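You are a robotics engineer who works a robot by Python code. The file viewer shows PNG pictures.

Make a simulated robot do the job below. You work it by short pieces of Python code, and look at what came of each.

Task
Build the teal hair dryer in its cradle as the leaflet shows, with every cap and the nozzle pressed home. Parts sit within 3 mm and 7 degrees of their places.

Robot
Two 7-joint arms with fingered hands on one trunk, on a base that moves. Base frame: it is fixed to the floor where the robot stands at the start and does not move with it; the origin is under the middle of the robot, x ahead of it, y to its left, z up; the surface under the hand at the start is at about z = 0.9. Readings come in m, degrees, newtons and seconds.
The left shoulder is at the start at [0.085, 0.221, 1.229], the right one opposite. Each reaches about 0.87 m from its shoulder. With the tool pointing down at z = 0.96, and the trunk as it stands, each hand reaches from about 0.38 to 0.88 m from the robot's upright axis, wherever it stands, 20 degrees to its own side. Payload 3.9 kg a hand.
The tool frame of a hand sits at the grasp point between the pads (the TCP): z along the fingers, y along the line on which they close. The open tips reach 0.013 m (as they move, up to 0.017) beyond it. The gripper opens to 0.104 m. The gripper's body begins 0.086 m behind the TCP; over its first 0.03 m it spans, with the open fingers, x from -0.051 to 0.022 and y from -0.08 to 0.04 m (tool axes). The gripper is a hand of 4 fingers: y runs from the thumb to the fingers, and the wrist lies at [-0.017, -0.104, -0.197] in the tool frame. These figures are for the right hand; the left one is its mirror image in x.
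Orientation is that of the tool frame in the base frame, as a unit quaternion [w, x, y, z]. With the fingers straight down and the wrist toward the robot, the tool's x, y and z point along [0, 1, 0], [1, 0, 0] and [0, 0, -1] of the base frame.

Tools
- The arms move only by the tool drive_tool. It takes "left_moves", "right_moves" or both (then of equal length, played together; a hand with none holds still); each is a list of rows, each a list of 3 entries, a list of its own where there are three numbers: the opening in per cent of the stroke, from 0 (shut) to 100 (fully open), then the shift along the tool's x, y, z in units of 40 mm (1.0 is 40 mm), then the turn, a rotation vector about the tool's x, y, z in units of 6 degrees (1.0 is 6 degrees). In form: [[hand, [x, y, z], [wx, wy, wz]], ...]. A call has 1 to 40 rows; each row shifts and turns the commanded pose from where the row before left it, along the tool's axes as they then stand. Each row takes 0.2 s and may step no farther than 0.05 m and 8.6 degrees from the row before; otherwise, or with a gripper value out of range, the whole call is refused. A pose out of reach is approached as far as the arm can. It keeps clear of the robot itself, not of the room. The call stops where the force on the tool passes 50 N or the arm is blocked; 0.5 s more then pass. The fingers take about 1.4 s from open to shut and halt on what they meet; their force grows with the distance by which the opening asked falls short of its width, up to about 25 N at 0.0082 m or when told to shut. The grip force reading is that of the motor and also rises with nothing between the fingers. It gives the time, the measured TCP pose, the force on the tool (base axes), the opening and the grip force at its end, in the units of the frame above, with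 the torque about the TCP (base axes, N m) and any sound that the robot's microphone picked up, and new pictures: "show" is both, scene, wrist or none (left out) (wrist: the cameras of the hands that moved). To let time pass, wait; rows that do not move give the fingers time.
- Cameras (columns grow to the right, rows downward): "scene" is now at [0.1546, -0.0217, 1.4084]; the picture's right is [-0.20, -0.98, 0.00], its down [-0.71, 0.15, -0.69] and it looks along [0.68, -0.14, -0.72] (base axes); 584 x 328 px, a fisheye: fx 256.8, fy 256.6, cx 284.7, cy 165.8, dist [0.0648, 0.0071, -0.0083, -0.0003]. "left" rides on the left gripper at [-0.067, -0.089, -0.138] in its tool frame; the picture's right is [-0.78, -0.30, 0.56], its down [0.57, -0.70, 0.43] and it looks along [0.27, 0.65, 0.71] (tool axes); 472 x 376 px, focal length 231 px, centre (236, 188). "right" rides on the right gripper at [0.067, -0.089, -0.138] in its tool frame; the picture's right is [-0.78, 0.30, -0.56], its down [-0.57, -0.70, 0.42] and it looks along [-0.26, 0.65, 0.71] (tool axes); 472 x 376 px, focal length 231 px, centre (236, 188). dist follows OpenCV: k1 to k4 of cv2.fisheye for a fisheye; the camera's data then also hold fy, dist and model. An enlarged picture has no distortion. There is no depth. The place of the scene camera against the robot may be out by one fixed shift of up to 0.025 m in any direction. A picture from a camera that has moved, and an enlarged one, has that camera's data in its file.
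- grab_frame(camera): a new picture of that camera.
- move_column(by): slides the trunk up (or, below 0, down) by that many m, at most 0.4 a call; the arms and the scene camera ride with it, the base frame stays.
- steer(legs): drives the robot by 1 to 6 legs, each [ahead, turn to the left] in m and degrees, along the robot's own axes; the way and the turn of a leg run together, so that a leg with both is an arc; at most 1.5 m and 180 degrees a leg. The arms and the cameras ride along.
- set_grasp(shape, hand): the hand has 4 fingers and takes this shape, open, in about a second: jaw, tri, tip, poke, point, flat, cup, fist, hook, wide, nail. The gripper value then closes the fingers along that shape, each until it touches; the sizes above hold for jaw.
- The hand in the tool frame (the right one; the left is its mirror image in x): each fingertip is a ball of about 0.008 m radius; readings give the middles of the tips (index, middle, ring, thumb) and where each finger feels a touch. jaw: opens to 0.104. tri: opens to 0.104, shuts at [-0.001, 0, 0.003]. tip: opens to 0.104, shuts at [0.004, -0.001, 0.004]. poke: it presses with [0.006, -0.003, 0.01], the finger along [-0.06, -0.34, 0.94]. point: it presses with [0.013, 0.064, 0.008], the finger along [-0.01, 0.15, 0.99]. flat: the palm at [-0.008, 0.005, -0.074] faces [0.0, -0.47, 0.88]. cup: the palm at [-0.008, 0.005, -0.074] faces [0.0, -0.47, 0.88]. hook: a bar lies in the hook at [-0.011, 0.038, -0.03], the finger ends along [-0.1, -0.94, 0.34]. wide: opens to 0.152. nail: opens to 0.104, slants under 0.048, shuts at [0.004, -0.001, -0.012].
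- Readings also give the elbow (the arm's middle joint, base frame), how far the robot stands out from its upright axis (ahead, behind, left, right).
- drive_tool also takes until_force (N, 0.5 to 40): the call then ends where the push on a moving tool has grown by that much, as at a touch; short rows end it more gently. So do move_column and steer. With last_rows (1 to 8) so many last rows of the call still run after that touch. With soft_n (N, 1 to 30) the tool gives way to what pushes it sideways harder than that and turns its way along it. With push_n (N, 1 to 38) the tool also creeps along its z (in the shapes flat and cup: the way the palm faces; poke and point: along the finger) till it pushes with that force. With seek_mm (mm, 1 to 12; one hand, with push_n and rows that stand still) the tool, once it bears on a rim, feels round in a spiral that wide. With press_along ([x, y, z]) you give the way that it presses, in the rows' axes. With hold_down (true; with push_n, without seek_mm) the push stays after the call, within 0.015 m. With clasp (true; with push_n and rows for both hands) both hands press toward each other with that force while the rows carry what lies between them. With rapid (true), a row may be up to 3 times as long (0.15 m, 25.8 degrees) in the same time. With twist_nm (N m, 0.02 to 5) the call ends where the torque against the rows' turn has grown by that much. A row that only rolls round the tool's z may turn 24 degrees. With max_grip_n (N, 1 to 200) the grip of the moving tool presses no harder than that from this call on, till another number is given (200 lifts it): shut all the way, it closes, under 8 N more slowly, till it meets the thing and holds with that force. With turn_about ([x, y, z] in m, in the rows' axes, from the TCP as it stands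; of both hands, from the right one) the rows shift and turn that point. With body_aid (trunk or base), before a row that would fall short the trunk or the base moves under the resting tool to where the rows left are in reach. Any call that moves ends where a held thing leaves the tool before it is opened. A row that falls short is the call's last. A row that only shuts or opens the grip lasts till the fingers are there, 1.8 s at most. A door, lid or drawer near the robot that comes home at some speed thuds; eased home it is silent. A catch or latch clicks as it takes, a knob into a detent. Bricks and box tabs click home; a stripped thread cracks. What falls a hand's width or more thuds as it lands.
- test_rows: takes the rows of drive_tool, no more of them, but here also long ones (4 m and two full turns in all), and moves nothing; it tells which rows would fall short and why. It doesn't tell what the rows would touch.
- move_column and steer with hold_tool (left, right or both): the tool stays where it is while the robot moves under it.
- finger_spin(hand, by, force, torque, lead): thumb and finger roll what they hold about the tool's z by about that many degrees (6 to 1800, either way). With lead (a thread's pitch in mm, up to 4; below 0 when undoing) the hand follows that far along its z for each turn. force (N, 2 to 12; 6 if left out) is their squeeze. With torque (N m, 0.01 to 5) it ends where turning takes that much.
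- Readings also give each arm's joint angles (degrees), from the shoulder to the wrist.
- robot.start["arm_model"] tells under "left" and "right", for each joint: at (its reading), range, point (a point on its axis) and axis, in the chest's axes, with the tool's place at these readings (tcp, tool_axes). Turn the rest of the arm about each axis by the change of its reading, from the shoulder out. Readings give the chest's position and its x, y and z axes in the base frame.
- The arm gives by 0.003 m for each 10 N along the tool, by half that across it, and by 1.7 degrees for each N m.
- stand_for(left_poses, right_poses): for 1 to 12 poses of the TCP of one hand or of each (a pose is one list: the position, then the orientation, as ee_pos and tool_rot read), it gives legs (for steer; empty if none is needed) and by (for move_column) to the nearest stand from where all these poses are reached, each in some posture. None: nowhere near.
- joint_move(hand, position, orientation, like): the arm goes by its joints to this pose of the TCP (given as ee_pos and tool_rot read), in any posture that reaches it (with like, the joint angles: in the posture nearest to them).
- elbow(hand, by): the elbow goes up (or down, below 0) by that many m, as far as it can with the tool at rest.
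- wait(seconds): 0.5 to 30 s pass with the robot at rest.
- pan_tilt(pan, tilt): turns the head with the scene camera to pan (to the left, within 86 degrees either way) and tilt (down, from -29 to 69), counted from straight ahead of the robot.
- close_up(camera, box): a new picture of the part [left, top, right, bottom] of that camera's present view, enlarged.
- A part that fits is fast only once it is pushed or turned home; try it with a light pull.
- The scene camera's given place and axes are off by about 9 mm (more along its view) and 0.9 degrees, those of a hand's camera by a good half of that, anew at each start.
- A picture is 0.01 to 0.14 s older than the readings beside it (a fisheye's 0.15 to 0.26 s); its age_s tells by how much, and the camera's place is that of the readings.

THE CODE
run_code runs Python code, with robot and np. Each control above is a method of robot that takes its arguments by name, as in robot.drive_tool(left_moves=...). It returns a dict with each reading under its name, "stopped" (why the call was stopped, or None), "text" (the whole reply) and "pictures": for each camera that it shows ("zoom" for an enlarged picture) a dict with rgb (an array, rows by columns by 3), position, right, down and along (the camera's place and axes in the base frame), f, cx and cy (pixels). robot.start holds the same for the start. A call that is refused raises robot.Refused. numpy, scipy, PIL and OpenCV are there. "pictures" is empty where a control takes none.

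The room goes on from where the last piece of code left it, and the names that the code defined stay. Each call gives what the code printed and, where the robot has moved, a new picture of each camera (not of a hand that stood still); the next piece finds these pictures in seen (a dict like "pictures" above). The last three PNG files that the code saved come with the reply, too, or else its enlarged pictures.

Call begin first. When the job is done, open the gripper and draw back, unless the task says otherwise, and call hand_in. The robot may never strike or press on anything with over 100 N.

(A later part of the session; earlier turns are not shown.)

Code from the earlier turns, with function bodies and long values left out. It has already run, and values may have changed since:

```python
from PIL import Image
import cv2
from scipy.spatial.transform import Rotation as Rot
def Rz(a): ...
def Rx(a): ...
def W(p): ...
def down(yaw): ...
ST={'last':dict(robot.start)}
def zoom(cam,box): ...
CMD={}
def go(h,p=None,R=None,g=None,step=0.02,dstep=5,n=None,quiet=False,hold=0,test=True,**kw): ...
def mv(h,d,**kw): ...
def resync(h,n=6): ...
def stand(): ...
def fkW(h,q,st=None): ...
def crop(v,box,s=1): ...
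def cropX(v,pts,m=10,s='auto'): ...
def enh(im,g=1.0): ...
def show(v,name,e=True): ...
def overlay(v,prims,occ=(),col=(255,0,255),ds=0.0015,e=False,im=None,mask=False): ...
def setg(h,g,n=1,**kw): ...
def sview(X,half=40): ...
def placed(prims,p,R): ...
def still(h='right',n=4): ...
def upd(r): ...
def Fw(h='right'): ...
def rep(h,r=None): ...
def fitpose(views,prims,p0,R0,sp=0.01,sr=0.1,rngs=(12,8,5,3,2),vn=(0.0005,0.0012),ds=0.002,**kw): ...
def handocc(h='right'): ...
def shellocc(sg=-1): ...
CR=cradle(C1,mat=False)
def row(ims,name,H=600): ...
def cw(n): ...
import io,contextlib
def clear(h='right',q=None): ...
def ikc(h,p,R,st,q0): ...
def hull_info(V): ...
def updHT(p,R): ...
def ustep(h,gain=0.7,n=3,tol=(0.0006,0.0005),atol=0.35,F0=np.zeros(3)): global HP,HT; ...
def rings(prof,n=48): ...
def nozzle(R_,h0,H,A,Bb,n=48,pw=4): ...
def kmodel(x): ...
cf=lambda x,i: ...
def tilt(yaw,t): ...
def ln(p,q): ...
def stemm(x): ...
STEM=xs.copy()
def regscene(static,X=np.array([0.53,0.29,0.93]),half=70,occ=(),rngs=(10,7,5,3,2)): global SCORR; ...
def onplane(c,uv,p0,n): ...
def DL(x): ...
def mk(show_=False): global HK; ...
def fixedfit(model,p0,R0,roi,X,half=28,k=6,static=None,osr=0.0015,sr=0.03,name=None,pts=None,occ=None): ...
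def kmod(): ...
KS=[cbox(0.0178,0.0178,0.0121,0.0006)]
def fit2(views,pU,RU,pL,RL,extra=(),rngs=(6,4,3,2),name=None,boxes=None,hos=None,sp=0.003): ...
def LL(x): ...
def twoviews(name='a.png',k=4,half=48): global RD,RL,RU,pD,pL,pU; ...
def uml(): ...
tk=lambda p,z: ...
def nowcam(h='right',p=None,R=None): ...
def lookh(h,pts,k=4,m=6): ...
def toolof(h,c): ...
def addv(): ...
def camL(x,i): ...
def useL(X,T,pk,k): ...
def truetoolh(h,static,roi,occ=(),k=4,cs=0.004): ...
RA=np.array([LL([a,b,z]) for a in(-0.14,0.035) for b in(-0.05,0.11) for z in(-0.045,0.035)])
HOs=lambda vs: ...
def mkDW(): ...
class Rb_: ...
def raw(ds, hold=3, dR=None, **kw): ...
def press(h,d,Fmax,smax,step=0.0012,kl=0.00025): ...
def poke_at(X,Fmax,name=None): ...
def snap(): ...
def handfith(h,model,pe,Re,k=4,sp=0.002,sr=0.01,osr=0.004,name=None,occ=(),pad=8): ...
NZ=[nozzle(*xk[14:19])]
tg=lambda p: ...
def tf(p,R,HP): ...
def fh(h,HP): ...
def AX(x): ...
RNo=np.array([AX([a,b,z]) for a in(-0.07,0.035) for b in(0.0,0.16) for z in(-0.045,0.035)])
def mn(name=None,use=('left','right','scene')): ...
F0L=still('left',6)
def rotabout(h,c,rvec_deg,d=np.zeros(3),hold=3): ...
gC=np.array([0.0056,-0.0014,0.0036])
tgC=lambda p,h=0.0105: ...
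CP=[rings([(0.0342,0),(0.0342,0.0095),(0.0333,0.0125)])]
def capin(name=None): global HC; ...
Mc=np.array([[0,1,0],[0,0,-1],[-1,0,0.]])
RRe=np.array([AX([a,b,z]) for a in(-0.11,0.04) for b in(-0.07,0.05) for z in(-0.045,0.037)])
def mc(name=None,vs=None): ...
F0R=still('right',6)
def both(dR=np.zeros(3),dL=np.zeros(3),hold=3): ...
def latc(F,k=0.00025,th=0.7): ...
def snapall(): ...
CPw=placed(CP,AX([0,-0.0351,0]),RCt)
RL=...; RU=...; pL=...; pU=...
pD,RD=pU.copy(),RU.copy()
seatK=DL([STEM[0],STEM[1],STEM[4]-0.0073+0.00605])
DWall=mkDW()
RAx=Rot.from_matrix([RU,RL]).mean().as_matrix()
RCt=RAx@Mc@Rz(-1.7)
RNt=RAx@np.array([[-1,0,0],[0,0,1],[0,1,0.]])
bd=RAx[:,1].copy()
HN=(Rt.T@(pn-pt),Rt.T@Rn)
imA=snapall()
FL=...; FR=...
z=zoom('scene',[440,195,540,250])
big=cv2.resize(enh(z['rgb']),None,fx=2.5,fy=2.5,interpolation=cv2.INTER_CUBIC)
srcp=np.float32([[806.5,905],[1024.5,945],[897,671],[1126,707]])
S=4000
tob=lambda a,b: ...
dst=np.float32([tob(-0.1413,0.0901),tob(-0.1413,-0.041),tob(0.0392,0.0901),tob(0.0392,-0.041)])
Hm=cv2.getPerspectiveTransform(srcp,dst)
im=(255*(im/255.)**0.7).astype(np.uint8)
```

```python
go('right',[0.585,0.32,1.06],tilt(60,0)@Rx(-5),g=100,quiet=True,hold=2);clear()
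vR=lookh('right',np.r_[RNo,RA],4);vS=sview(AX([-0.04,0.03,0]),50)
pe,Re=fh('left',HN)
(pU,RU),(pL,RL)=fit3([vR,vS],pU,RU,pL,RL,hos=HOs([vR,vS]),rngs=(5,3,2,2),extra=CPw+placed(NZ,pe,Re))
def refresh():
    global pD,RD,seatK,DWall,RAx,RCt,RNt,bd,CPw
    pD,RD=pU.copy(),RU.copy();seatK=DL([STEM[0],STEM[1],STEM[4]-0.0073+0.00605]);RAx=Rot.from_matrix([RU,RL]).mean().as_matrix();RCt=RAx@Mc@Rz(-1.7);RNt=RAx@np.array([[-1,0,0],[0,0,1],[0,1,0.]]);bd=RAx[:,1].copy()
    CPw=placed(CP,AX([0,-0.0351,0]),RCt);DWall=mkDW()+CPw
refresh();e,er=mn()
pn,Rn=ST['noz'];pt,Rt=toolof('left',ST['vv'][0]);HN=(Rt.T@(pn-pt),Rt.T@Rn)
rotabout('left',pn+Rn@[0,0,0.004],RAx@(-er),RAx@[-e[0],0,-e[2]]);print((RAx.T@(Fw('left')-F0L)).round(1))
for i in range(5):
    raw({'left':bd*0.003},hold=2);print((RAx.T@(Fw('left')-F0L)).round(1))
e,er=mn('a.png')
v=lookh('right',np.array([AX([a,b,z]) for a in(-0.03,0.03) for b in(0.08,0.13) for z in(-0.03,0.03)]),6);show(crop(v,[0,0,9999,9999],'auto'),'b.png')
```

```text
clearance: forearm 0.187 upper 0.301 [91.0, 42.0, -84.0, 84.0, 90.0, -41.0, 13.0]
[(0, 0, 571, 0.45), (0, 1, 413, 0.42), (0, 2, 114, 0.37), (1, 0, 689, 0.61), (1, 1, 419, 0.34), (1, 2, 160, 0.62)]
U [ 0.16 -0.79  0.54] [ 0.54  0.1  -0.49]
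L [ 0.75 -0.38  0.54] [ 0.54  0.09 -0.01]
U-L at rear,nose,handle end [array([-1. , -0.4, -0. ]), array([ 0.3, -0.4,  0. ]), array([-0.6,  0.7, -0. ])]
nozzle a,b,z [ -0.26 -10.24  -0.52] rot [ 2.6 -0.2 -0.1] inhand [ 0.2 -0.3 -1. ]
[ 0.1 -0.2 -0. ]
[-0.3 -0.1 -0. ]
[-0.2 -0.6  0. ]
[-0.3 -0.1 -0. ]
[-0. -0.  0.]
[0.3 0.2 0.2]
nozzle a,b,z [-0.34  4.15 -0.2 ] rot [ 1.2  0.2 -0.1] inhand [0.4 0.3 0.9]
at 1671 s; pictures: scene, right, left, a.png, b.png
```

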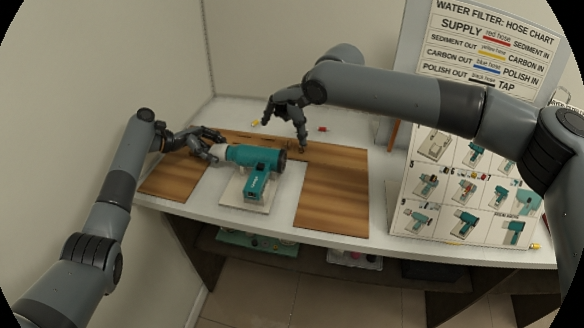

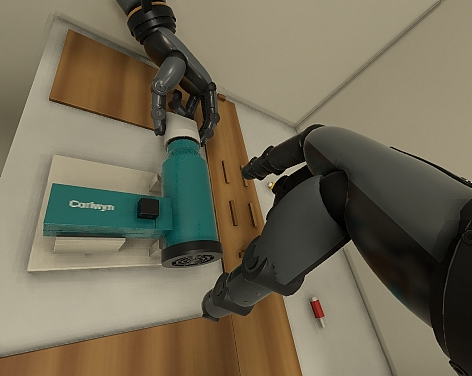

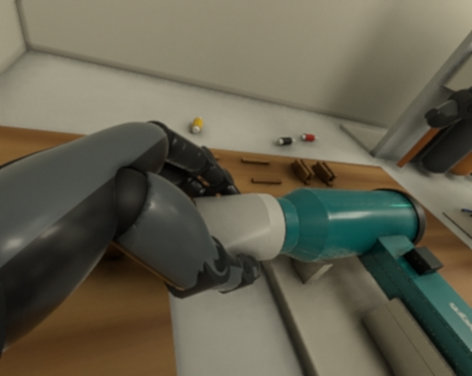

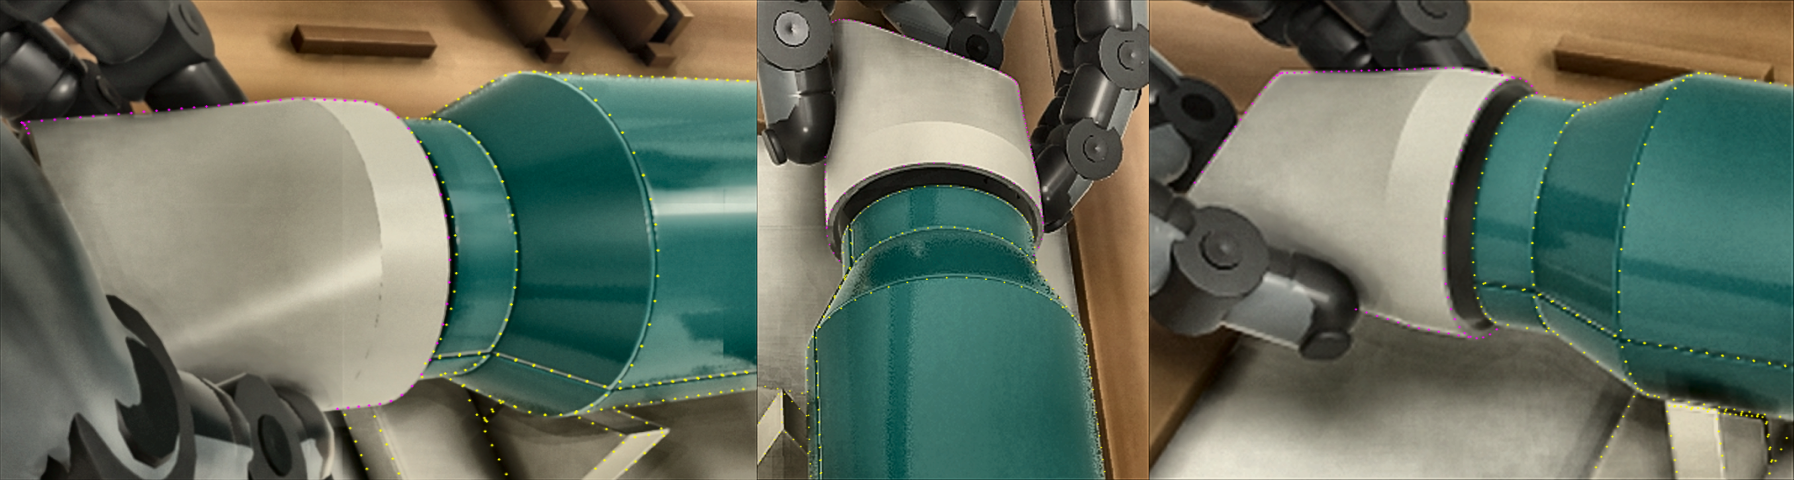

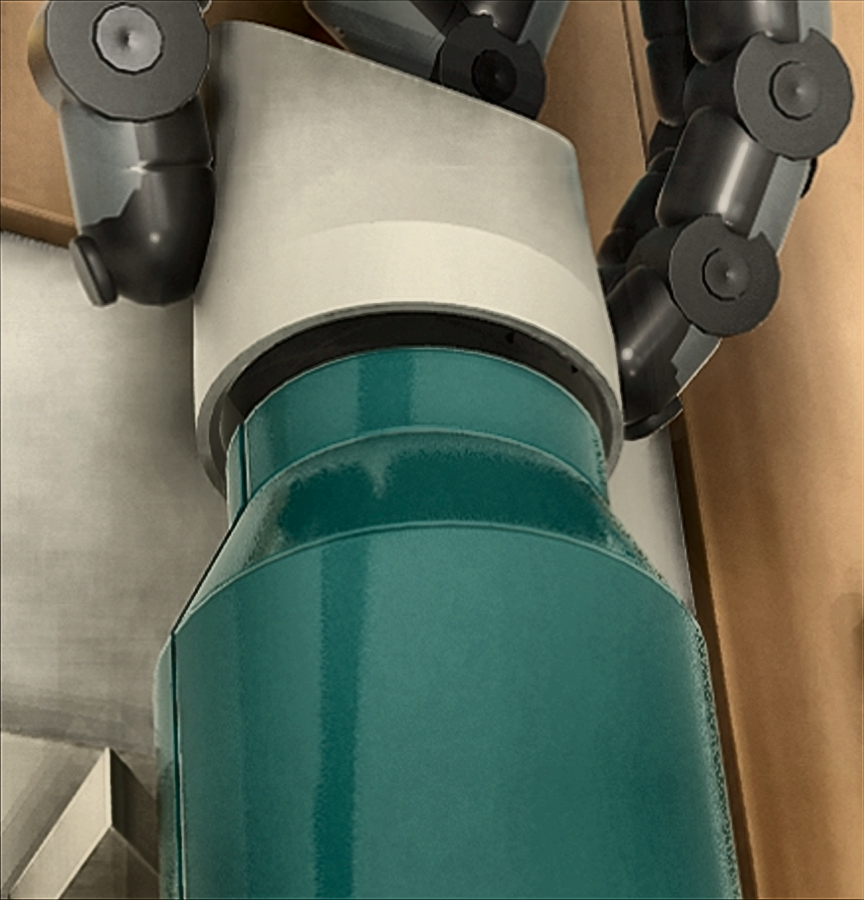

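```python
pn,Rn=ST['noz'];pt,Rt=toolof('left',ST['vv'][0]);HN=(Rt.T@(pn-pt),Rt.T@Rn)
rotabout('left',pn+Rn@[0,0,0.004],RAx@(-er+[-0.5,0,0]),RAx@[-e[0],0,-e[2]])
for i in range(7):
    raw({'left':-bd*0.0019},hold=2);F=RAx.T@(Fw('left')-F0L);print(F.round(1))
    if F[1]>1 or np.hypot(F[0],F[2])>1.5: break
e,er=mn()
setg('right',38);still();tr=np.array(ST['last']['right_fingertips']);print(tr)
d=tr[0]-tr[3];mid=0.5*(tr[0]+tr[3]);dl=np.degrees(np.arctan2(d[0],d[1]));print(dl,np.linalg.norm(d))
RB_=RAx@tilt(0,62)@Rz(dl);print('line',RAx.T@RB_@d)
tpB=AX([0,-0.0476-0.0095,0])-RB_@mid
q,e_,c_,pts=ikc('right',tpB,RB_,stand(),[53.0,44.0,-69.0,92.0,29.0,-30.0,116.0]);print(q.round(),e_,c_,pts[3].round(2),pts[5].round(2))
go('right',[0.56,0.26,1.03],tilt(40,20),quiet=True);clear()
go('right',tpB+[0,-0.02,0.03],RB_,quiet=True);clear()
go('right',tpB-bd*0.008,hold=2,step=0.008);clear()
pt,Rt=truetoolh('right',CR+DWall,RRe,occ=placed(shellocc(1),pU,RU)+placed(shellocc(-1),pL,RL));print([(RAx.T@(pt+Rt@tr[i]-AX([0,-0.0476,0]))*1000).round(1) for i in range(4)])
row([overlay(ST['tv'],CR+DWall,handocc()[:-1],e=True),enh(sview(AX([0,-0.05,0]),22)['rgb'])],'a.png',650)
```

```text
[-0.  -0.3 -0. ]
[-0.1 -0.3  0. ]
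[ 0.  -0.6 -0.2]
[ 0.5 -0.3  0.1]
[-0.4  0.1 -0.1]
[ 0.   0.1 -0.1]
[ 0.  -0.   0.2]
nozzle a,b,z [-0.26 -8.62 -0.53] rot [ 0.1 -0.3 -0.1] inhand [0.2 0.2 0.7]
[[ 0.0086  0.0269  0.0038]
 [-0.0106 -0.0036 -0.0461]
 [-0.0305 -0.0066 -0.0526]
 [-0.0002 -0.0292  0.0026]]
8.914926957147868 0.05679867956211658
line [ 0.0568  0.0011 -0.0006]
[ 46.  39. -63.  87.  25. -21. 119.] 3.539384288390865e-08 0.08753653305757927 [ 0.27 -0.14  1.08] [0.49 0.13 1.04]
 clearance: forearm 0.129 upper 0.308 [85.0, 54.0, -84.0, 94.0, 94.0, -38.0, 34.0]
 clearance: forearm 0.087 upper 0.258 [46.0, 44.0, -60.0, 93.0, 32.0, -24.0, 114.0]
right p [0.5934 0.3008 0.951 ] err [-0.7  2.1  0.9] F [ 0.5 -0.3  0.1] w 0.0399 gf 0.0 elb [ 0.27 -0.14  1.07] leaf 0.25  
 clearance: forearm 0.084 upper 0.252 [44.0, 39.0, -60.0, 88.0, 28.0, -22.0, 113.0]
right true-cmd [-0.3 -1.1 -1.1] [0.37 0.05 0.13]
[array([ 28.1, -18. ,  -1.4]), array([ -4.9, -68.9,   9.2]), array([-11. , -83.5,  -4.8]), array([-28.7, -19.2,  -0.8])]
at 1706 s; pictures: scene, right, left, a.png
```

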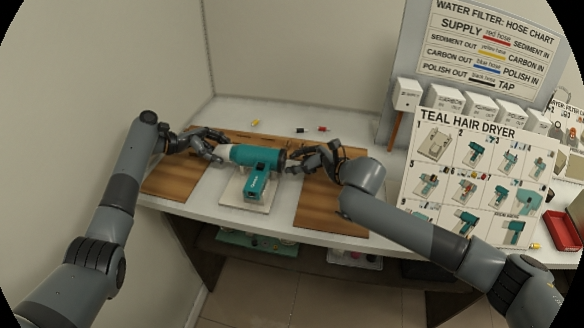

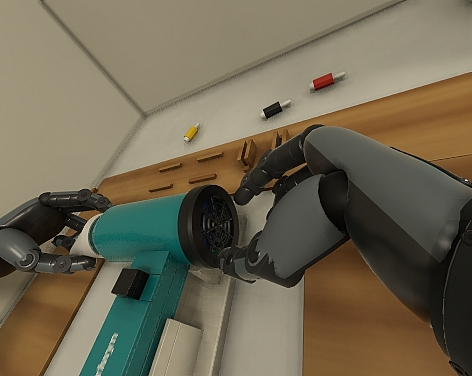

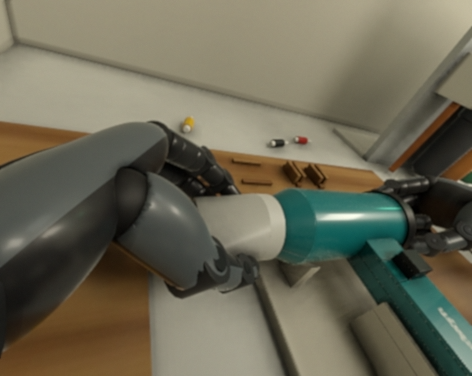

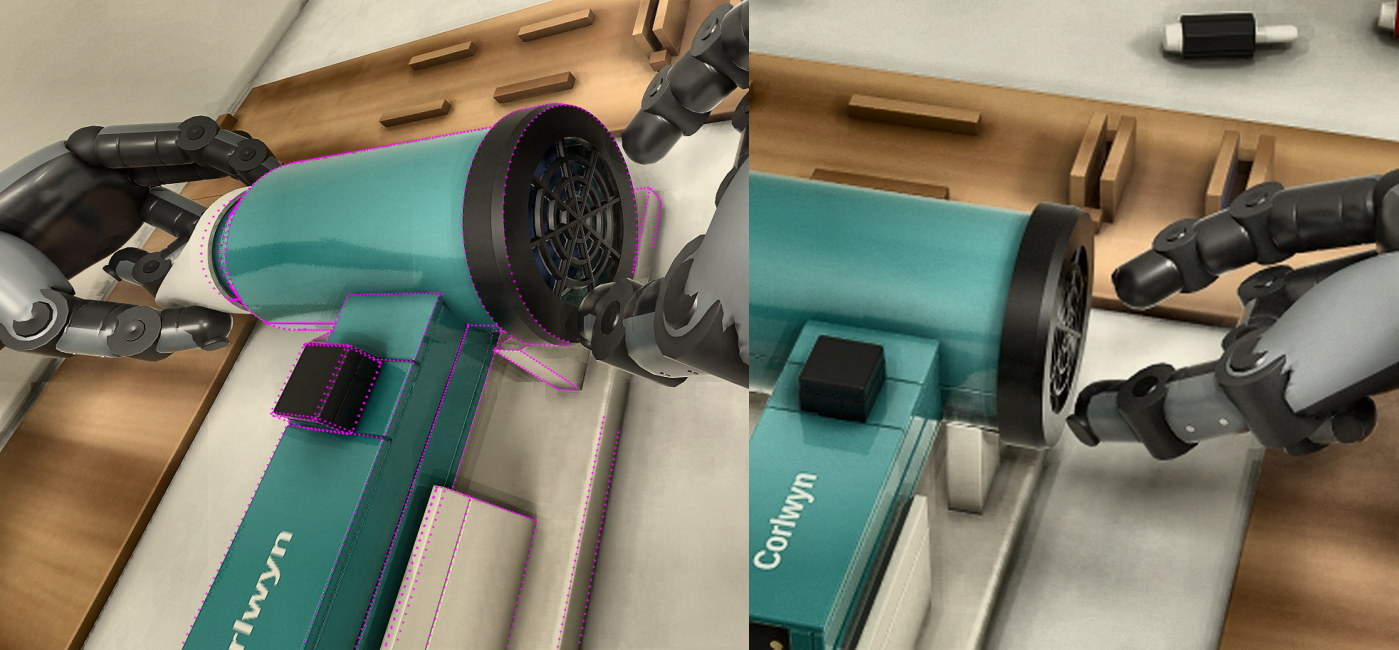

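```python
setg('right',34,max_grip_n=25);F0R=still('right',6)
raw({'right':bd*0.005+[0,0,0.001]})
for i in range(8):
    raw({'right':bd*0.0008});FR=RAx.T@(Fw('right')-F0R)
    if FR[1]<-0.6: break
print(i,FR,ST['last'].get('right_touch'))
F0L=still('left',6);M0L=W(ST['last']['left_moment'])
def both(dR=np.zeros(3),dL=np.zeros(3),hold=3):
    raw({'right':dR,'left':dL},hold=hold);FR=RAx.T@(Fw('right')-F0R);FL=RAx.T@(Fw('left')-F0L);s=ST['last']
    print('R',FR.round(1),'L',FL.round(1),'M',(RAx.T@(W(s['left_moment'])-M0L)).round(2),'w',s['right_width'],s['left_width']);return FR,FL
def press2(Fmax,n=40):
    global FR,FL
    for i in range(n):
        fr,fl=-FR[1],FL[1]
        sr=0.0008 if (fr<fl+0.5 and fl>0.8) else 0;sl=0.0008 if fl<fr+0.8 else 0
        FR,FL=both(bd*sr+latc(FR,0.0002,0.8),-bd*sl+latc(FL,0.00025,0.6))
        if min(-FR[1],FL[1])>Fmax or max(-FR[1],FL[1])>Fmax+3: break
    FR,FL=both(hold=10)
FR,FL=both();press2(15)
print(ST['last'].get('right_touch'),ST['last'].get('left_touch'));show(sview(AX([-0.02,0.04,0]),52),'a.png')
```

```text
1 [-0.5971 -1.3253 -0.4285] [[0.0133, 0.0247, 0.0141], None, None, None]
R [-0.1 -0.5 -0.1] L [-0.2  0.2 -0.2] M [-0.04 -0.02  0.  ] w 0.0357 0.0405
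R [-0.2 -1.4  0.4] L [-0.7  0.2 -0.1] M [-0.06 -0.02 -0.04] w 0.0349 0.0405
R [-0.4 -0.9 -0. ] L [ 0.1 -0.   0.1] M [-0.08 -0.03 -0.03] w 0.0353 0.0405
R [-0.3 -0.9  0.3] L [ 0.2 -0.1  0.1] M [-0.03 -0.02 -0.06] w 0.0333 0.0405
R [-0.5 -1.8 -0.4] L [-1.3  0.5  0.2] M [-0.07 -0.03 -0.1 ] w 0.0345 0.0407
R [-0.8 -1.7 -0.4] L [-0.6  0.6 -0.4] M [-0.03  0.   -0.02] w 0.0311 0.0407
R [-0.2 -1.9  0.2] L [ 0.6  2.  -0.5] M [-0.05 -0.01 -0.01] w 0.0371 0.0408
R [ 0.5 -2.1  0.5] L [ 0.6  2.6 -0.4] M [-0.06  0.02  0.02] w 0.0352 0.0408
R [-0.4 -5.1 -0.5] L [-0.   5.2  0.8] M [-0.07 -0.    0.01] w 0.0337 0.0408
R [-1.6 -6.   0.3] L [ 0.3  6.7 -0.5] M [-0.1   0.02  0.04] w 0.0362 0.0407
R [-2.2 -8.   0.6] L [-0.3  8.4 -0.8] M [-0.08  0.03  0.04] w 0.0357 0.0404
R [-2.  -9.  -0.1] L [ 0.   8.5 -1. ] M [-0.08  0.    0.01] w 0.0357 0.0407
R [ -1.3 -10.6   1.5] L [ 0.9 10.9 -0.4] M [-0.12 -0.    0.02] w 0.0331 0.0411
R [ -0.7 -10.6   1. ] L [-0.4 11.5  0.5] M [-0.05  0.   -0.  ] w 0.0345 0.0408
R [ -1.3 -13.1   1.4] L [-0.5 12.2 -0. ] M [-0.09  0.04  0.01] w 0.0362 0.0407
R [ -1.8 -13.    1.7] L [ 0.3 12.1 -0.4] M [-0.08 -0.05  0.  ] w 0.0321 0.0407
R [ -1.2 -12.    1.3] L [-0.9 13.5 -0.2] M [-0.09 -0.02  0.01] w 0.034 0.0407
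R [ -0.8 -13.6  -0. ] L [-0.1 14.3 -0.2] M [-0.02 -0.01 -0.02] w 0.0342 0.0408
R [ -0.9 -14.6   0.6] L [ 0.8 15.7 -0.4] M [-0.1  -0.02 -0.01] w 0.0345 0.0411
R [ -0.  -14.2   0.2] L [-0.4 14.4  0. ] M [-0.04 -0.   -0.01] w 0.0375 0.0411
R [ -0.7 -16.8   0.6] L [ 0.6 16.3  0.8] M [-0.09 -0.03  0.02] w 0.0345 0.0414
R [ -1.3 -16.9   0.4] L [ 0.8 16.4  0.8] M [-0.09 -0.07  0.04] w 0.0365 0.0412
[[0.0139, 0.0258, 0.0127], None, None, [0.0039, -0.0309, 0.0136]] [[-0.0095, 0.0253, 0.0045], [0.008, 0.021, 0.0017], None, [-0.0013, -0.0244, 0.0024]]
at 1745 s; pictures: scene, right, left, a.png
```

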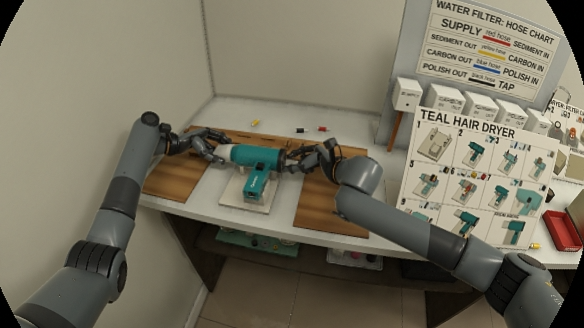

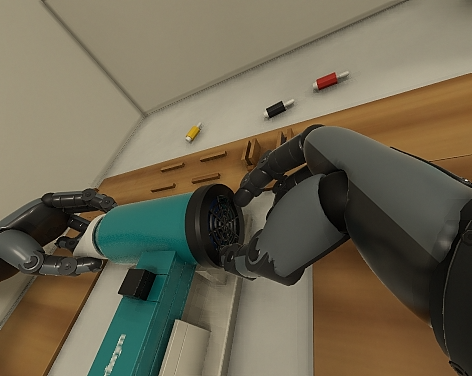

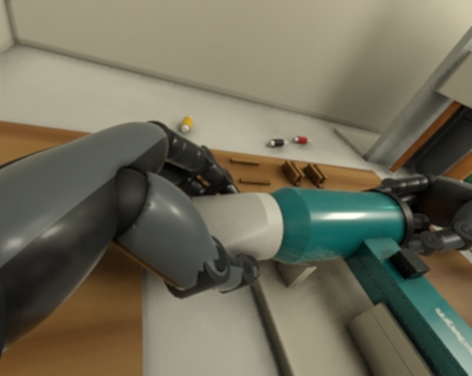

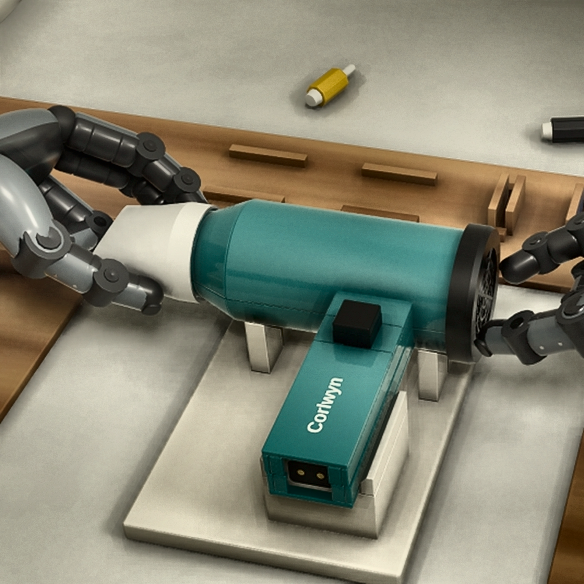

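```python
def unload():
    global FR,FL
    for i in range(40):
        fr,fl=-FR[1],FL[1];m_=min(fr,fl)
        if max(fr,fl)<1.0: break
        k=1.0 if m_>4 else 0.6
        sr=0.0009*k*(fr>fl-0.8);sl=0.0008*k*(fl>fr-0.8)
        FR,FL=both(-bd*sr+latc(FR,0.0002,0.8),bd*sl+latc(FL,0.00025,0.5),hold=3)
def pulltest(Fp=1.6,n=8):
    global FR,FL
    for i in range(n):
        FR,FL=both(np.zeros(3),bd*0.0005+latc(FL,0.00025,0.5),hold=4)
        if FL[1]<-Fp: break
unload();print('pull');imA=snapall();pulltest()
upd(robot.wait(seconds=10));print((RAx.T@(Fw('left')-F0L)).round(1))
row([imA,snapall()],'a.png',700)
```

```text
R [ -1.4 -16.3   0.4] L [ 0.  14.9 -0.5] M [-0.06 -0.01 -0.  ] w 0.0359 0.0412
R [ -0.1 -15.    0.1] L [-0.2 14.3 -0.4] M [-0.1  -0.01 -0.  ] w 0.0357 0.0413
R [  0.5 -13.    0.4] L [-0.3 12.8  0.5] M [-0.14 -0.02 -0.01] w 0.0357 0.041
R [  0.8 -10.6   0.2] L [-0.1 10.4  0.5] M [-0.04 -0.04 -0.02] w 0.0354 0.0403
R [  0.1 -10.5  -1. ] L [-0.3 10.6  0.2] M [-0.09 -0.02  0.  ] w 0.0358 0.041
R [ 0.5 -7.4 -0.4] L [-0.5  7.4  0.5] M [-0.08 -0.06 -0.05] w 0.0387 0.041
R [ 1.  -6.6  0.4] L [-1.   6.7  0.2] M [-0.1  -0.08 -0.04] w 0.0342 0.0408
R [ 1.3 -4.7 -0.7] L [-1.4  5.1 -0.5] M [-0.1  -0.06 -0.08] w 0.0362 0.0405
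R [ 1.2 -3.8 -1. ] L [-1.1  4.   0.3] M [-0.08 -0.01 -0.03] w 0.0365 0.0405
R [ 1.  -3.3 -0.8] L [-1.1  2.3 -0.1] M [-0.07 -0.07 -0.07] w 0.0357 0.0405
R [ 0.6 -2.9 -0.4] L [ 0.3  2.9 -0.2] M [-0.07 -0.04  0.  ] w 0.0331 0.0405
R [-0.6 -2.8 -0.6] L [ 0.3  2.9 -0.5] M [-0.1  -0.09  0.02] w 0.0367 0.0405
R [-0.3 -1.1  0.4] L [ 0.2  1.1 -0.4] M [-0.13 -0.07  0.02] w 0.0354 0.0405
R [-0.1  0.2 -0.1] L [1.  0.7 1.4] M [-0.09 -0.1   0.01] w 0.038 0.0401
pull
R [-0.3  0.  -0.1] L [ 0.5 -0.2  1.5] M [-0.12 -0.   -0.  ] w 0.038 0.0401
R [-0.4 -0.1  0. ] L [-1.2 -1.2 -0.7] M [-0.06  0.02 -0.  ] w 0.038 0.0401
R [-0.2  0.   0.1] L [-0.6 -1.7 -0.4] M [-0.09 -0.    0.05] w 0.038 0.0401
[-0.7 -1.4 -0.3]
at 1777 s; pictures: scene, right, a.png
```

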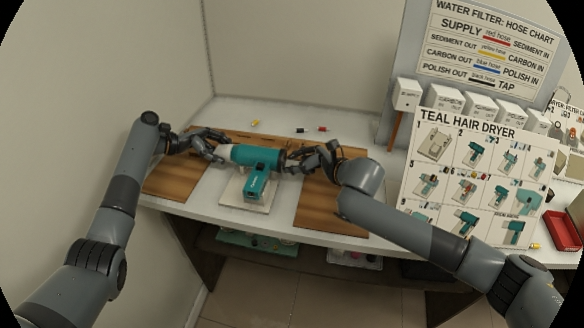

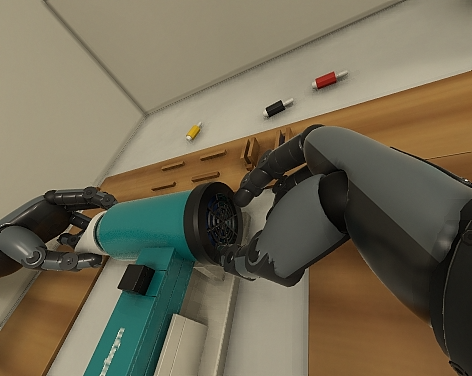

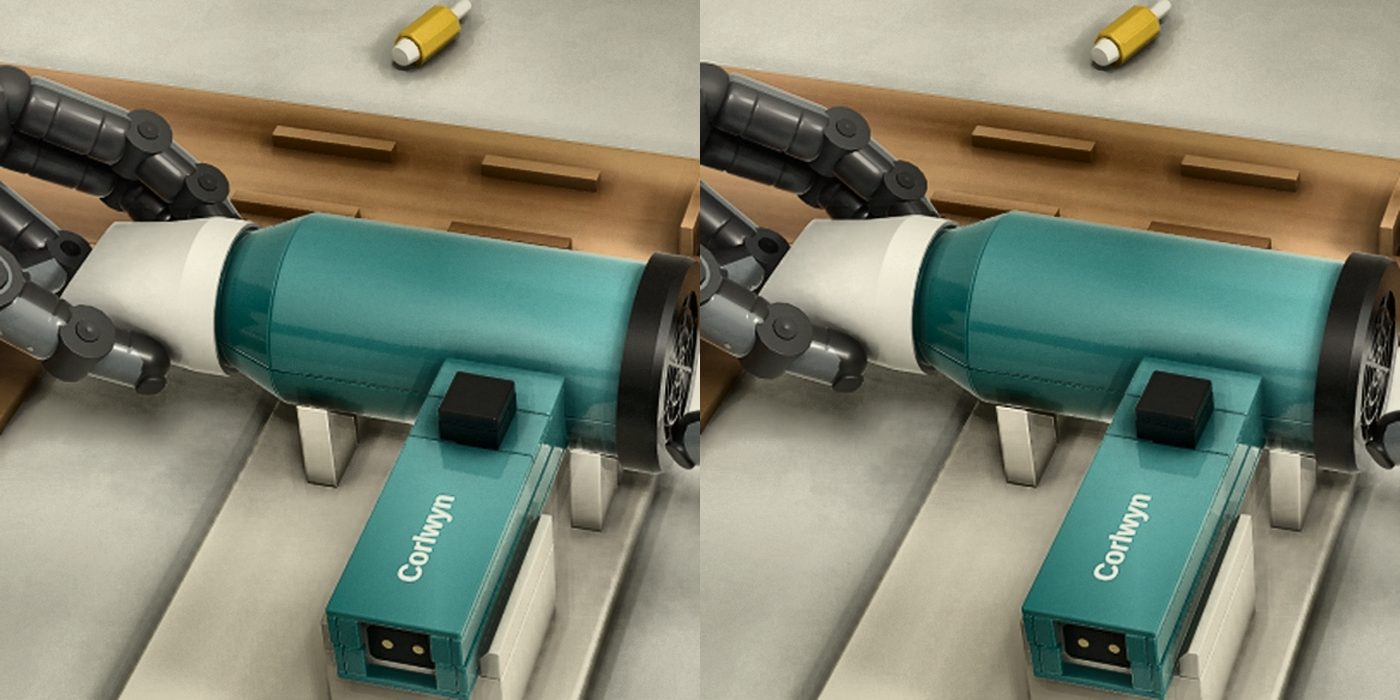

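```python
for i in range(4):
    FR,FL=both(np.zeros(3),bd*0.0003*(FL[1]>-1.8)+latc(FL,0.0003,0.35),hold=6)
for i in range(3):
    upd(robot.wait(seconds=20));print((RAx.T@(Fw('left')-F0L)).round(1))
vL=lookh('left',np.r_[RNo,RA],4);vS=sview(AX([-0.04,0.04,0]),52);vR=lookh('right',RRe,4)
NZw=placed(NZ,AX([0,0.0958,0]),RNt)
(pU,RU),(pL,RL)=fit3([vL,vS,vR],pU,RU,pL,RL,hos=HOs([vL,vS,vR]),rngs=(5,3,2,2),extra=CPw+NZw);refresh()
e,er=mn('a.png',use=('left','scene'))
```

```text
R [ 0.   0.3 -0. ] L [-0.6 -2.4 -0.4] M [-0.08 -0.04  0.06] w 0.038 0.0399
R [-0.3 -0.  -0.1] L [-0.  -2.2 -0. ] M [-0.08 -0.03  0.07] w 0.038 0.0397
R [-0.2  0.1 -0.3] L [-0.2 -2.2  0.1] M [-0.09 -0.05  0.05] w 0.038 0.0397
R [-0.2  0.1 -0.4] L [-0.5 -2.5  0.2] M [-0.11 -0.02  0.06] w 0.038 0.0397
[-0.1 -2.4  0.2]
[-0.1 -2.4  0.2]
[-0.2 -2.   0.4]
[(0, 0, 207, 0.43), (0, 1, 321, 0.37), (0, 2, 81, 0.57), (1, 0, 760, 0.48), (1, 1, 389, 0.39), (1, 2, 147, 0.79), (2, 0, 188, 0.57), (2, 1, 196, 0.3), (2, 2, 48, 0.23)]
U [0.3  0.22 0.54] [ 0.34  0.16 -0.44]
L [0.64 0.27 0.54] [0.34 0.15 0.04]
U-L at rear,nose,handle end [array([-0.7, -0. ,  0. ]), array([ 0.6, -0.1,  0. ]), array([-0.3,  1.1,  0. ])]
nozzle a,b,z [ -0.4  -11.48  -0.07] rot [-0.2 -0.2  0.1] inhand [-0.1  0.6 -0.8]
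at 1845 s; pictures: scene, a.png
```

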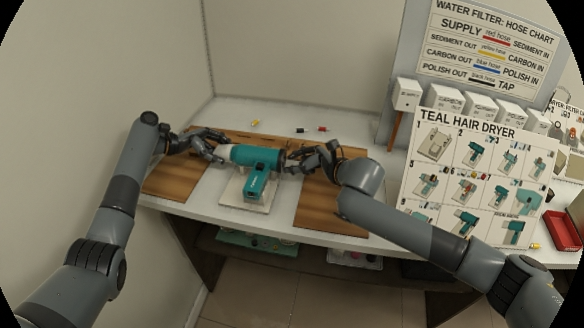

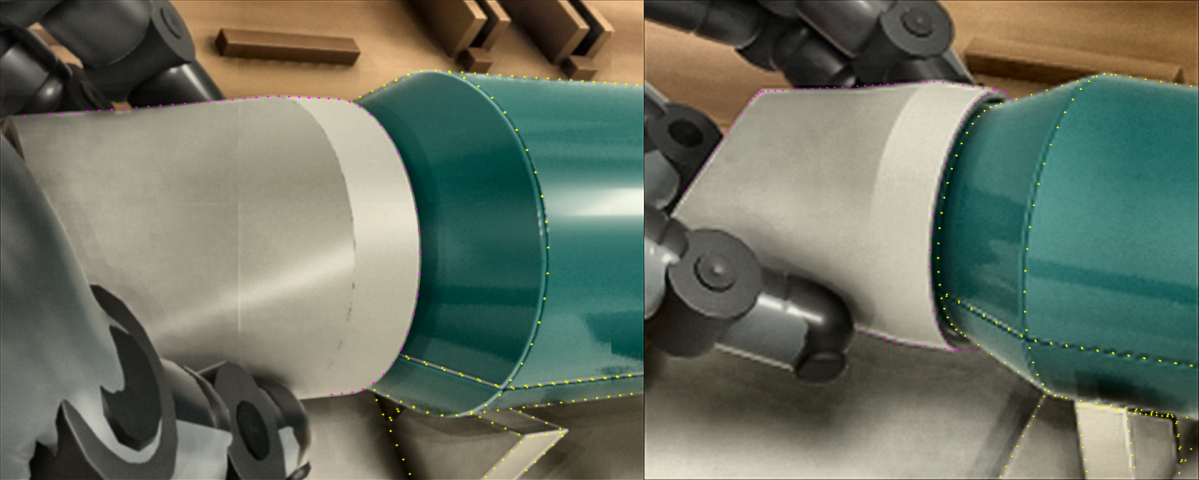

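```python
for i in range(8):
    FR,FL=both(-bd*0.001,-bd*0.0005+latc(FL,0.0003,0.45),hold=4)
    if FL[1]>-0.5: break
for f_ in(10,5,2):
    setg('left',0,max_grip_n=f_);print(f_,(RAx.T@(still('left',4)-F0L)).round(1),ST['last']['left_width'],ST['last']['left_finger_force'])
setg('left',50,max_grip_n=5);setg('left',70);print((RAx.T@(still('left',4)-F0L)).round(1),ST['last'].get('left_touch'))
mv('right',-bd*0.015+[0,0,0.015],step=0.005,quiet=True)
mv('left',[0,0.004,0.012],step=0.003,hold=2);mv('left',[0,0.0,0.05],step=0.008,hold=2)
print(fkW('left',ST['last']['left_joint angles'])[2][5].round(3))
show(sview(AX([-0.02,0.05,0]),52),'a.png')
```

```text
R [-0.1  0.2 -0.1] L [-0.  -0.8  0.2] M [-0.09 -0.    0.04] w 0.038 0.0394
R [-0.3  0.3 -0.4] L [-0.2 -0.3 -0.4] M [-0.04  0.03  0.02] w 0.038 0.0394
10 [ 0.6 -0.4 -0.7] 0.041 10.3
5 [ 1.  -0.2 -0.6] 0.0422 5.1
2 [1.1 0.7 0.1] 0.0422 2.5
[ 0.4  0.1 -0.1] None
left p [0.586  0.4962 0.9637] err [-1.1 -0.2 -2.8] F [-0.3 -0.1 -0.1] w 0.0753 gf 0.0 elb [0.15 0.52 1.05] leaf 0.60  
left p [0.5876 0.4976 1.0135] err [ 0.5  1.2 -3. ] F [0.1 0.  0.4] w 0.0753 gf 0.0 elb [0.16 0.54 1.06] leaf 0.61  
[0.476 0.666 1.105]
at 1861 s; pictures: scene, right, left, a.png
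```

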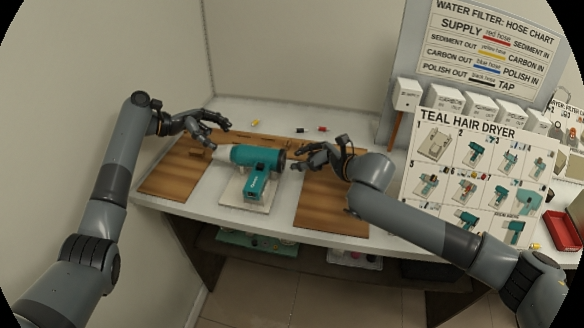

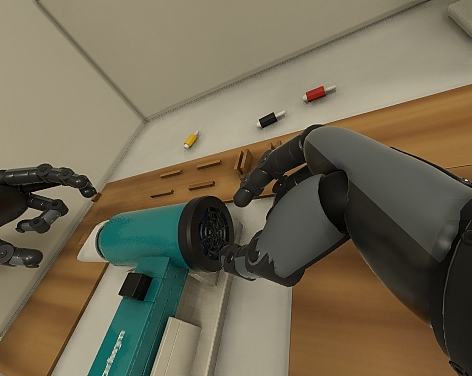

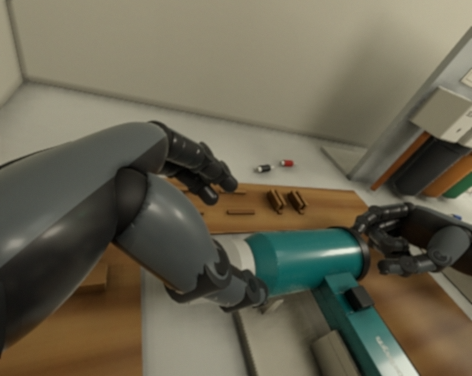

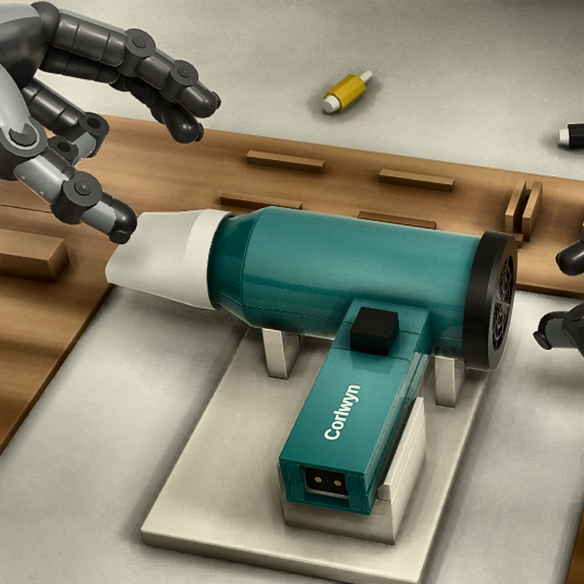

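```python
go('left',[0.53,0.50,1.06],tilt(0,-25),g=100,quiet=True,hold=2);rep('left')
go('right',[0.57,0.27,1.04],tilt(35,25),g=100,quiet=True);go('right',[0.58,0.31,1.06],tilt(60,0)@Rx(-5),quiet=True,hold=2);clear()
RAll=np.array([AX([a,b,z]) for a in(-0.145,0.04) for b in(-0.05,0.155) for z in(-0.05,0.035)])
vR=lookh('right',RAll,4);vL=lookh('left',RAll,4);vS=sview(AX([-0.04,0.045,0]),56);VS=[vR,vL,vS]
NZw=placed(NZ,AX([0,0.0958,0]),RNt)
(pU,RU),(pL,RL)=fit3(VS,pU,RU,pL,RL,hos=HOs(VS),rngs=(5,3,2,2),extra=CPw+NZw);refresh();VV=ST['vv']
so=placed(shellocc(1),pU,RU)+placed(shellocc(-1),pL,RL)
res={}
for nm,mod,p0,R0,sr in(('nozzle',NZ,AX([0,0.0958,0]),RNt,0.05),('cap',CP,AX([0,-0.0351,0]),RCt,[0.05,0.003,0.05]),('knob',KS,seatK,RD,0.04)):
    SIL={0} if nm!='cap' else set()
    with contextlib.redirect_stdout(io.StringIO()):
        p,R,vv=fitpose(VV,mod,p0,R0,sp=0.003,sr=sr,vn=(0.0002,0.0004),rngs=(5,3,2),ds=0.0015,occ=so+handocc('left')[:-2]+handocc('right')[:-2])
    res[nm]=placed(mod,p,R);print(nm,'off (a,b,z) mm',(RAx.T@(p-p0)*1000).round(2),'rot deg',np.degrees(Rot.from_matrix(RAx.T@R@R0.T@RAx).as_rotvec()).round(1))
SIL=set();allm=sum(res.values(),[])
for v,nm in zip(VV,'abc'): Image.fromarray(overlay(cropX(v,RAll),allm,so,e=True,ds=0.003)).save(nm+'.png')
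```

```text
left p [0.5307 0.5012 1.0563] err [ 0.7  1.2 -3.7] F [-0.3  0.2  0.2] w 0.1036 gf 0.0 elb [0.12 0.57 1.06] leaf 0.65  
 clearance: forearm 0.186 upper 0.312 [94.0, 44.0, -88.0, 87.0, 93.0, -38.0, 14.0]
[(0, 0, 596, 0.54), (0, 1, 416, 0.39), (0, 2, 111, 0.51), (1, 0, 514, 0.69), (1, 1, 404, 0.43), (1, 2, 129, 0.52), (2, 0, 665, 0.56), (2, 1, 411, 0.38), (2, 2, 149, 0.73)]
U [0.03 0.31 0.23] [ 0.59  0.12 -0.04]
L [0.24 0.55 0.23] [0.59 0.12 0.32]
U-L at rear,nose,handle end [array([-0.5, -0.2,  0. ]), array([ 0.5, -0.2,  0. ]), array([-0.2,  0.6,  0. ])]
nozzle off (a,b,z) mm [-0.19  0.3  -0.39] rot deg [-0.1  0.2  0.1]
cap off (a,b,z) mm [-0.1  -0.78  0.43] rot deg [0. 0. 0.]
knob off (a,b,z) mm [-0.35 -0.29 -0.2 ] rot deg [-0.3  0.8 -0.9]
at 1867 s; pictures: scene, right, left, a.png, b.png, c.png
```

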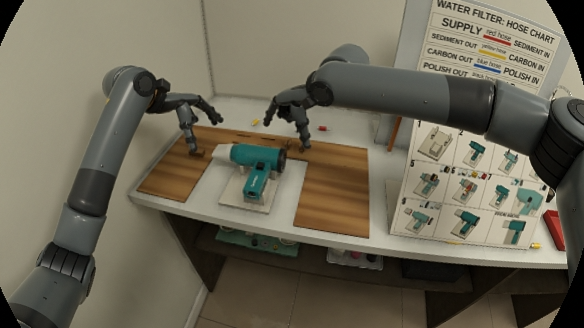

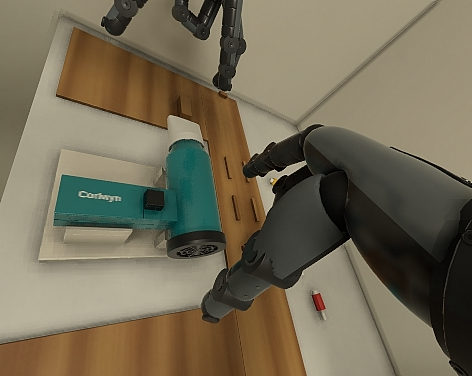

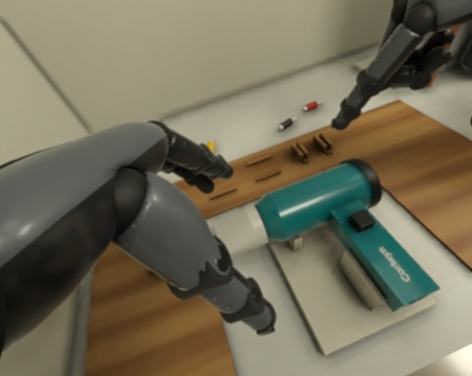

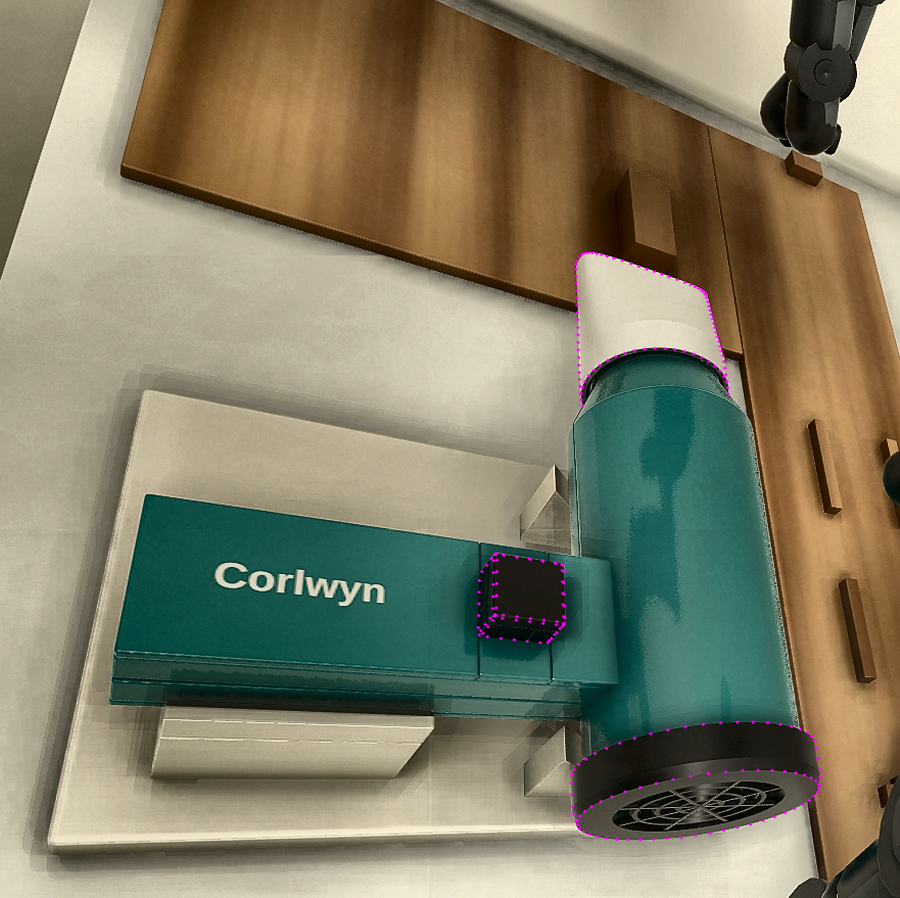

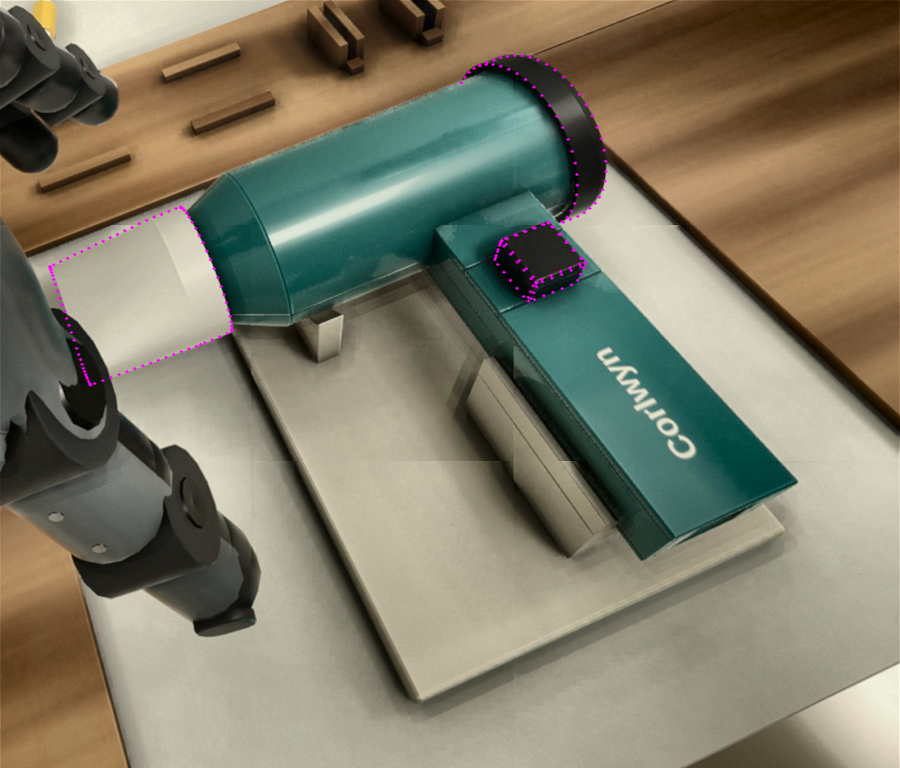

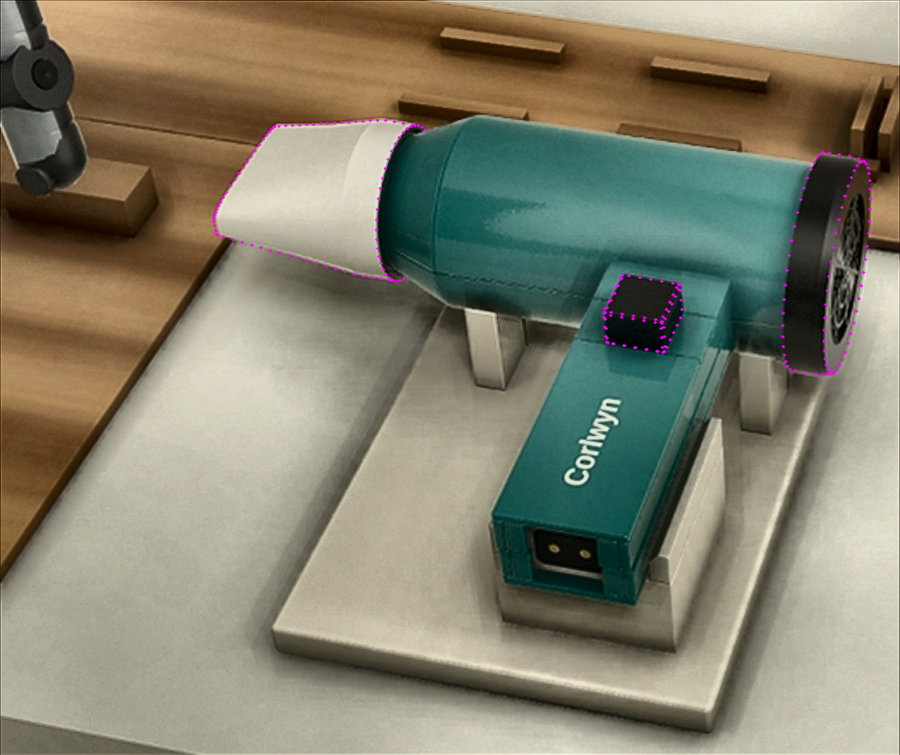

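```python
go('left',[0.47,0.50,1.10],down(0),quiet=True)
RCi=RAx@tilt(0,50)@Rz(6.7);tpc=AX([0,-0.0435,0])-RCi@gC
go('right',[0.56,0.26,1.03],tilt(40,20),g=85,quiet=True)
go('right',tpc+[0,-0.035,0.02],RCi,quiet=True);clear()
go('right',tpc-bd*0.015,step=0.008,hold=2,quiet=True)
occD=placed(shellocc(1),pU,RU)+placed(shellocc(-1),pL,RL)
pt,Rt=truetoolh('right',CR+DWall,RRe,occ=occD);off=pt-CMD['right'][0]
F0R=still('right',5);go('right',tpc-off,step=0.004,hold=3,quiet=True)
for it in range(3):
    pt,Rt=truetoolh('right',CR+DWall,RRe,occ=occD);e=pt-tpc;print((e*1000).round(1),(Fw('right')-F0R).round(1))
    if np.abs(e).max()<0.0008: break
    raw({'right':-e*0.9})
row([overlay(ST['tv'],CR+DWall,handocc()[:-1]+occD,e=True),enh(sview(AX([0,-0.05,0]),22)['rgb'])],'a.png',650)
```

```text
clearance: forearm 0.103 upper 0.261 [58.0, 48.0, -73.0, 94.0, 32.0, -29.0, 117.0]
right true-cmd [-0.9 -1.8 -2.5] [0.47 0.25 0.09]
right true-cmd [ 0.6 -2.  -1.8] [0.5  0.18 0.1 ]
[ 1.5 -0.2  0.8] [-0.  -0.  -0.3]
right true-cmd [ 0.3 -2.5 -2.4] [0.49 0.17 0.09]
[-0.2 -0.5 -0.6] [-0.3  0.4 -0.1]
at 1878 s; pictures: scene, right, left, a.png
```

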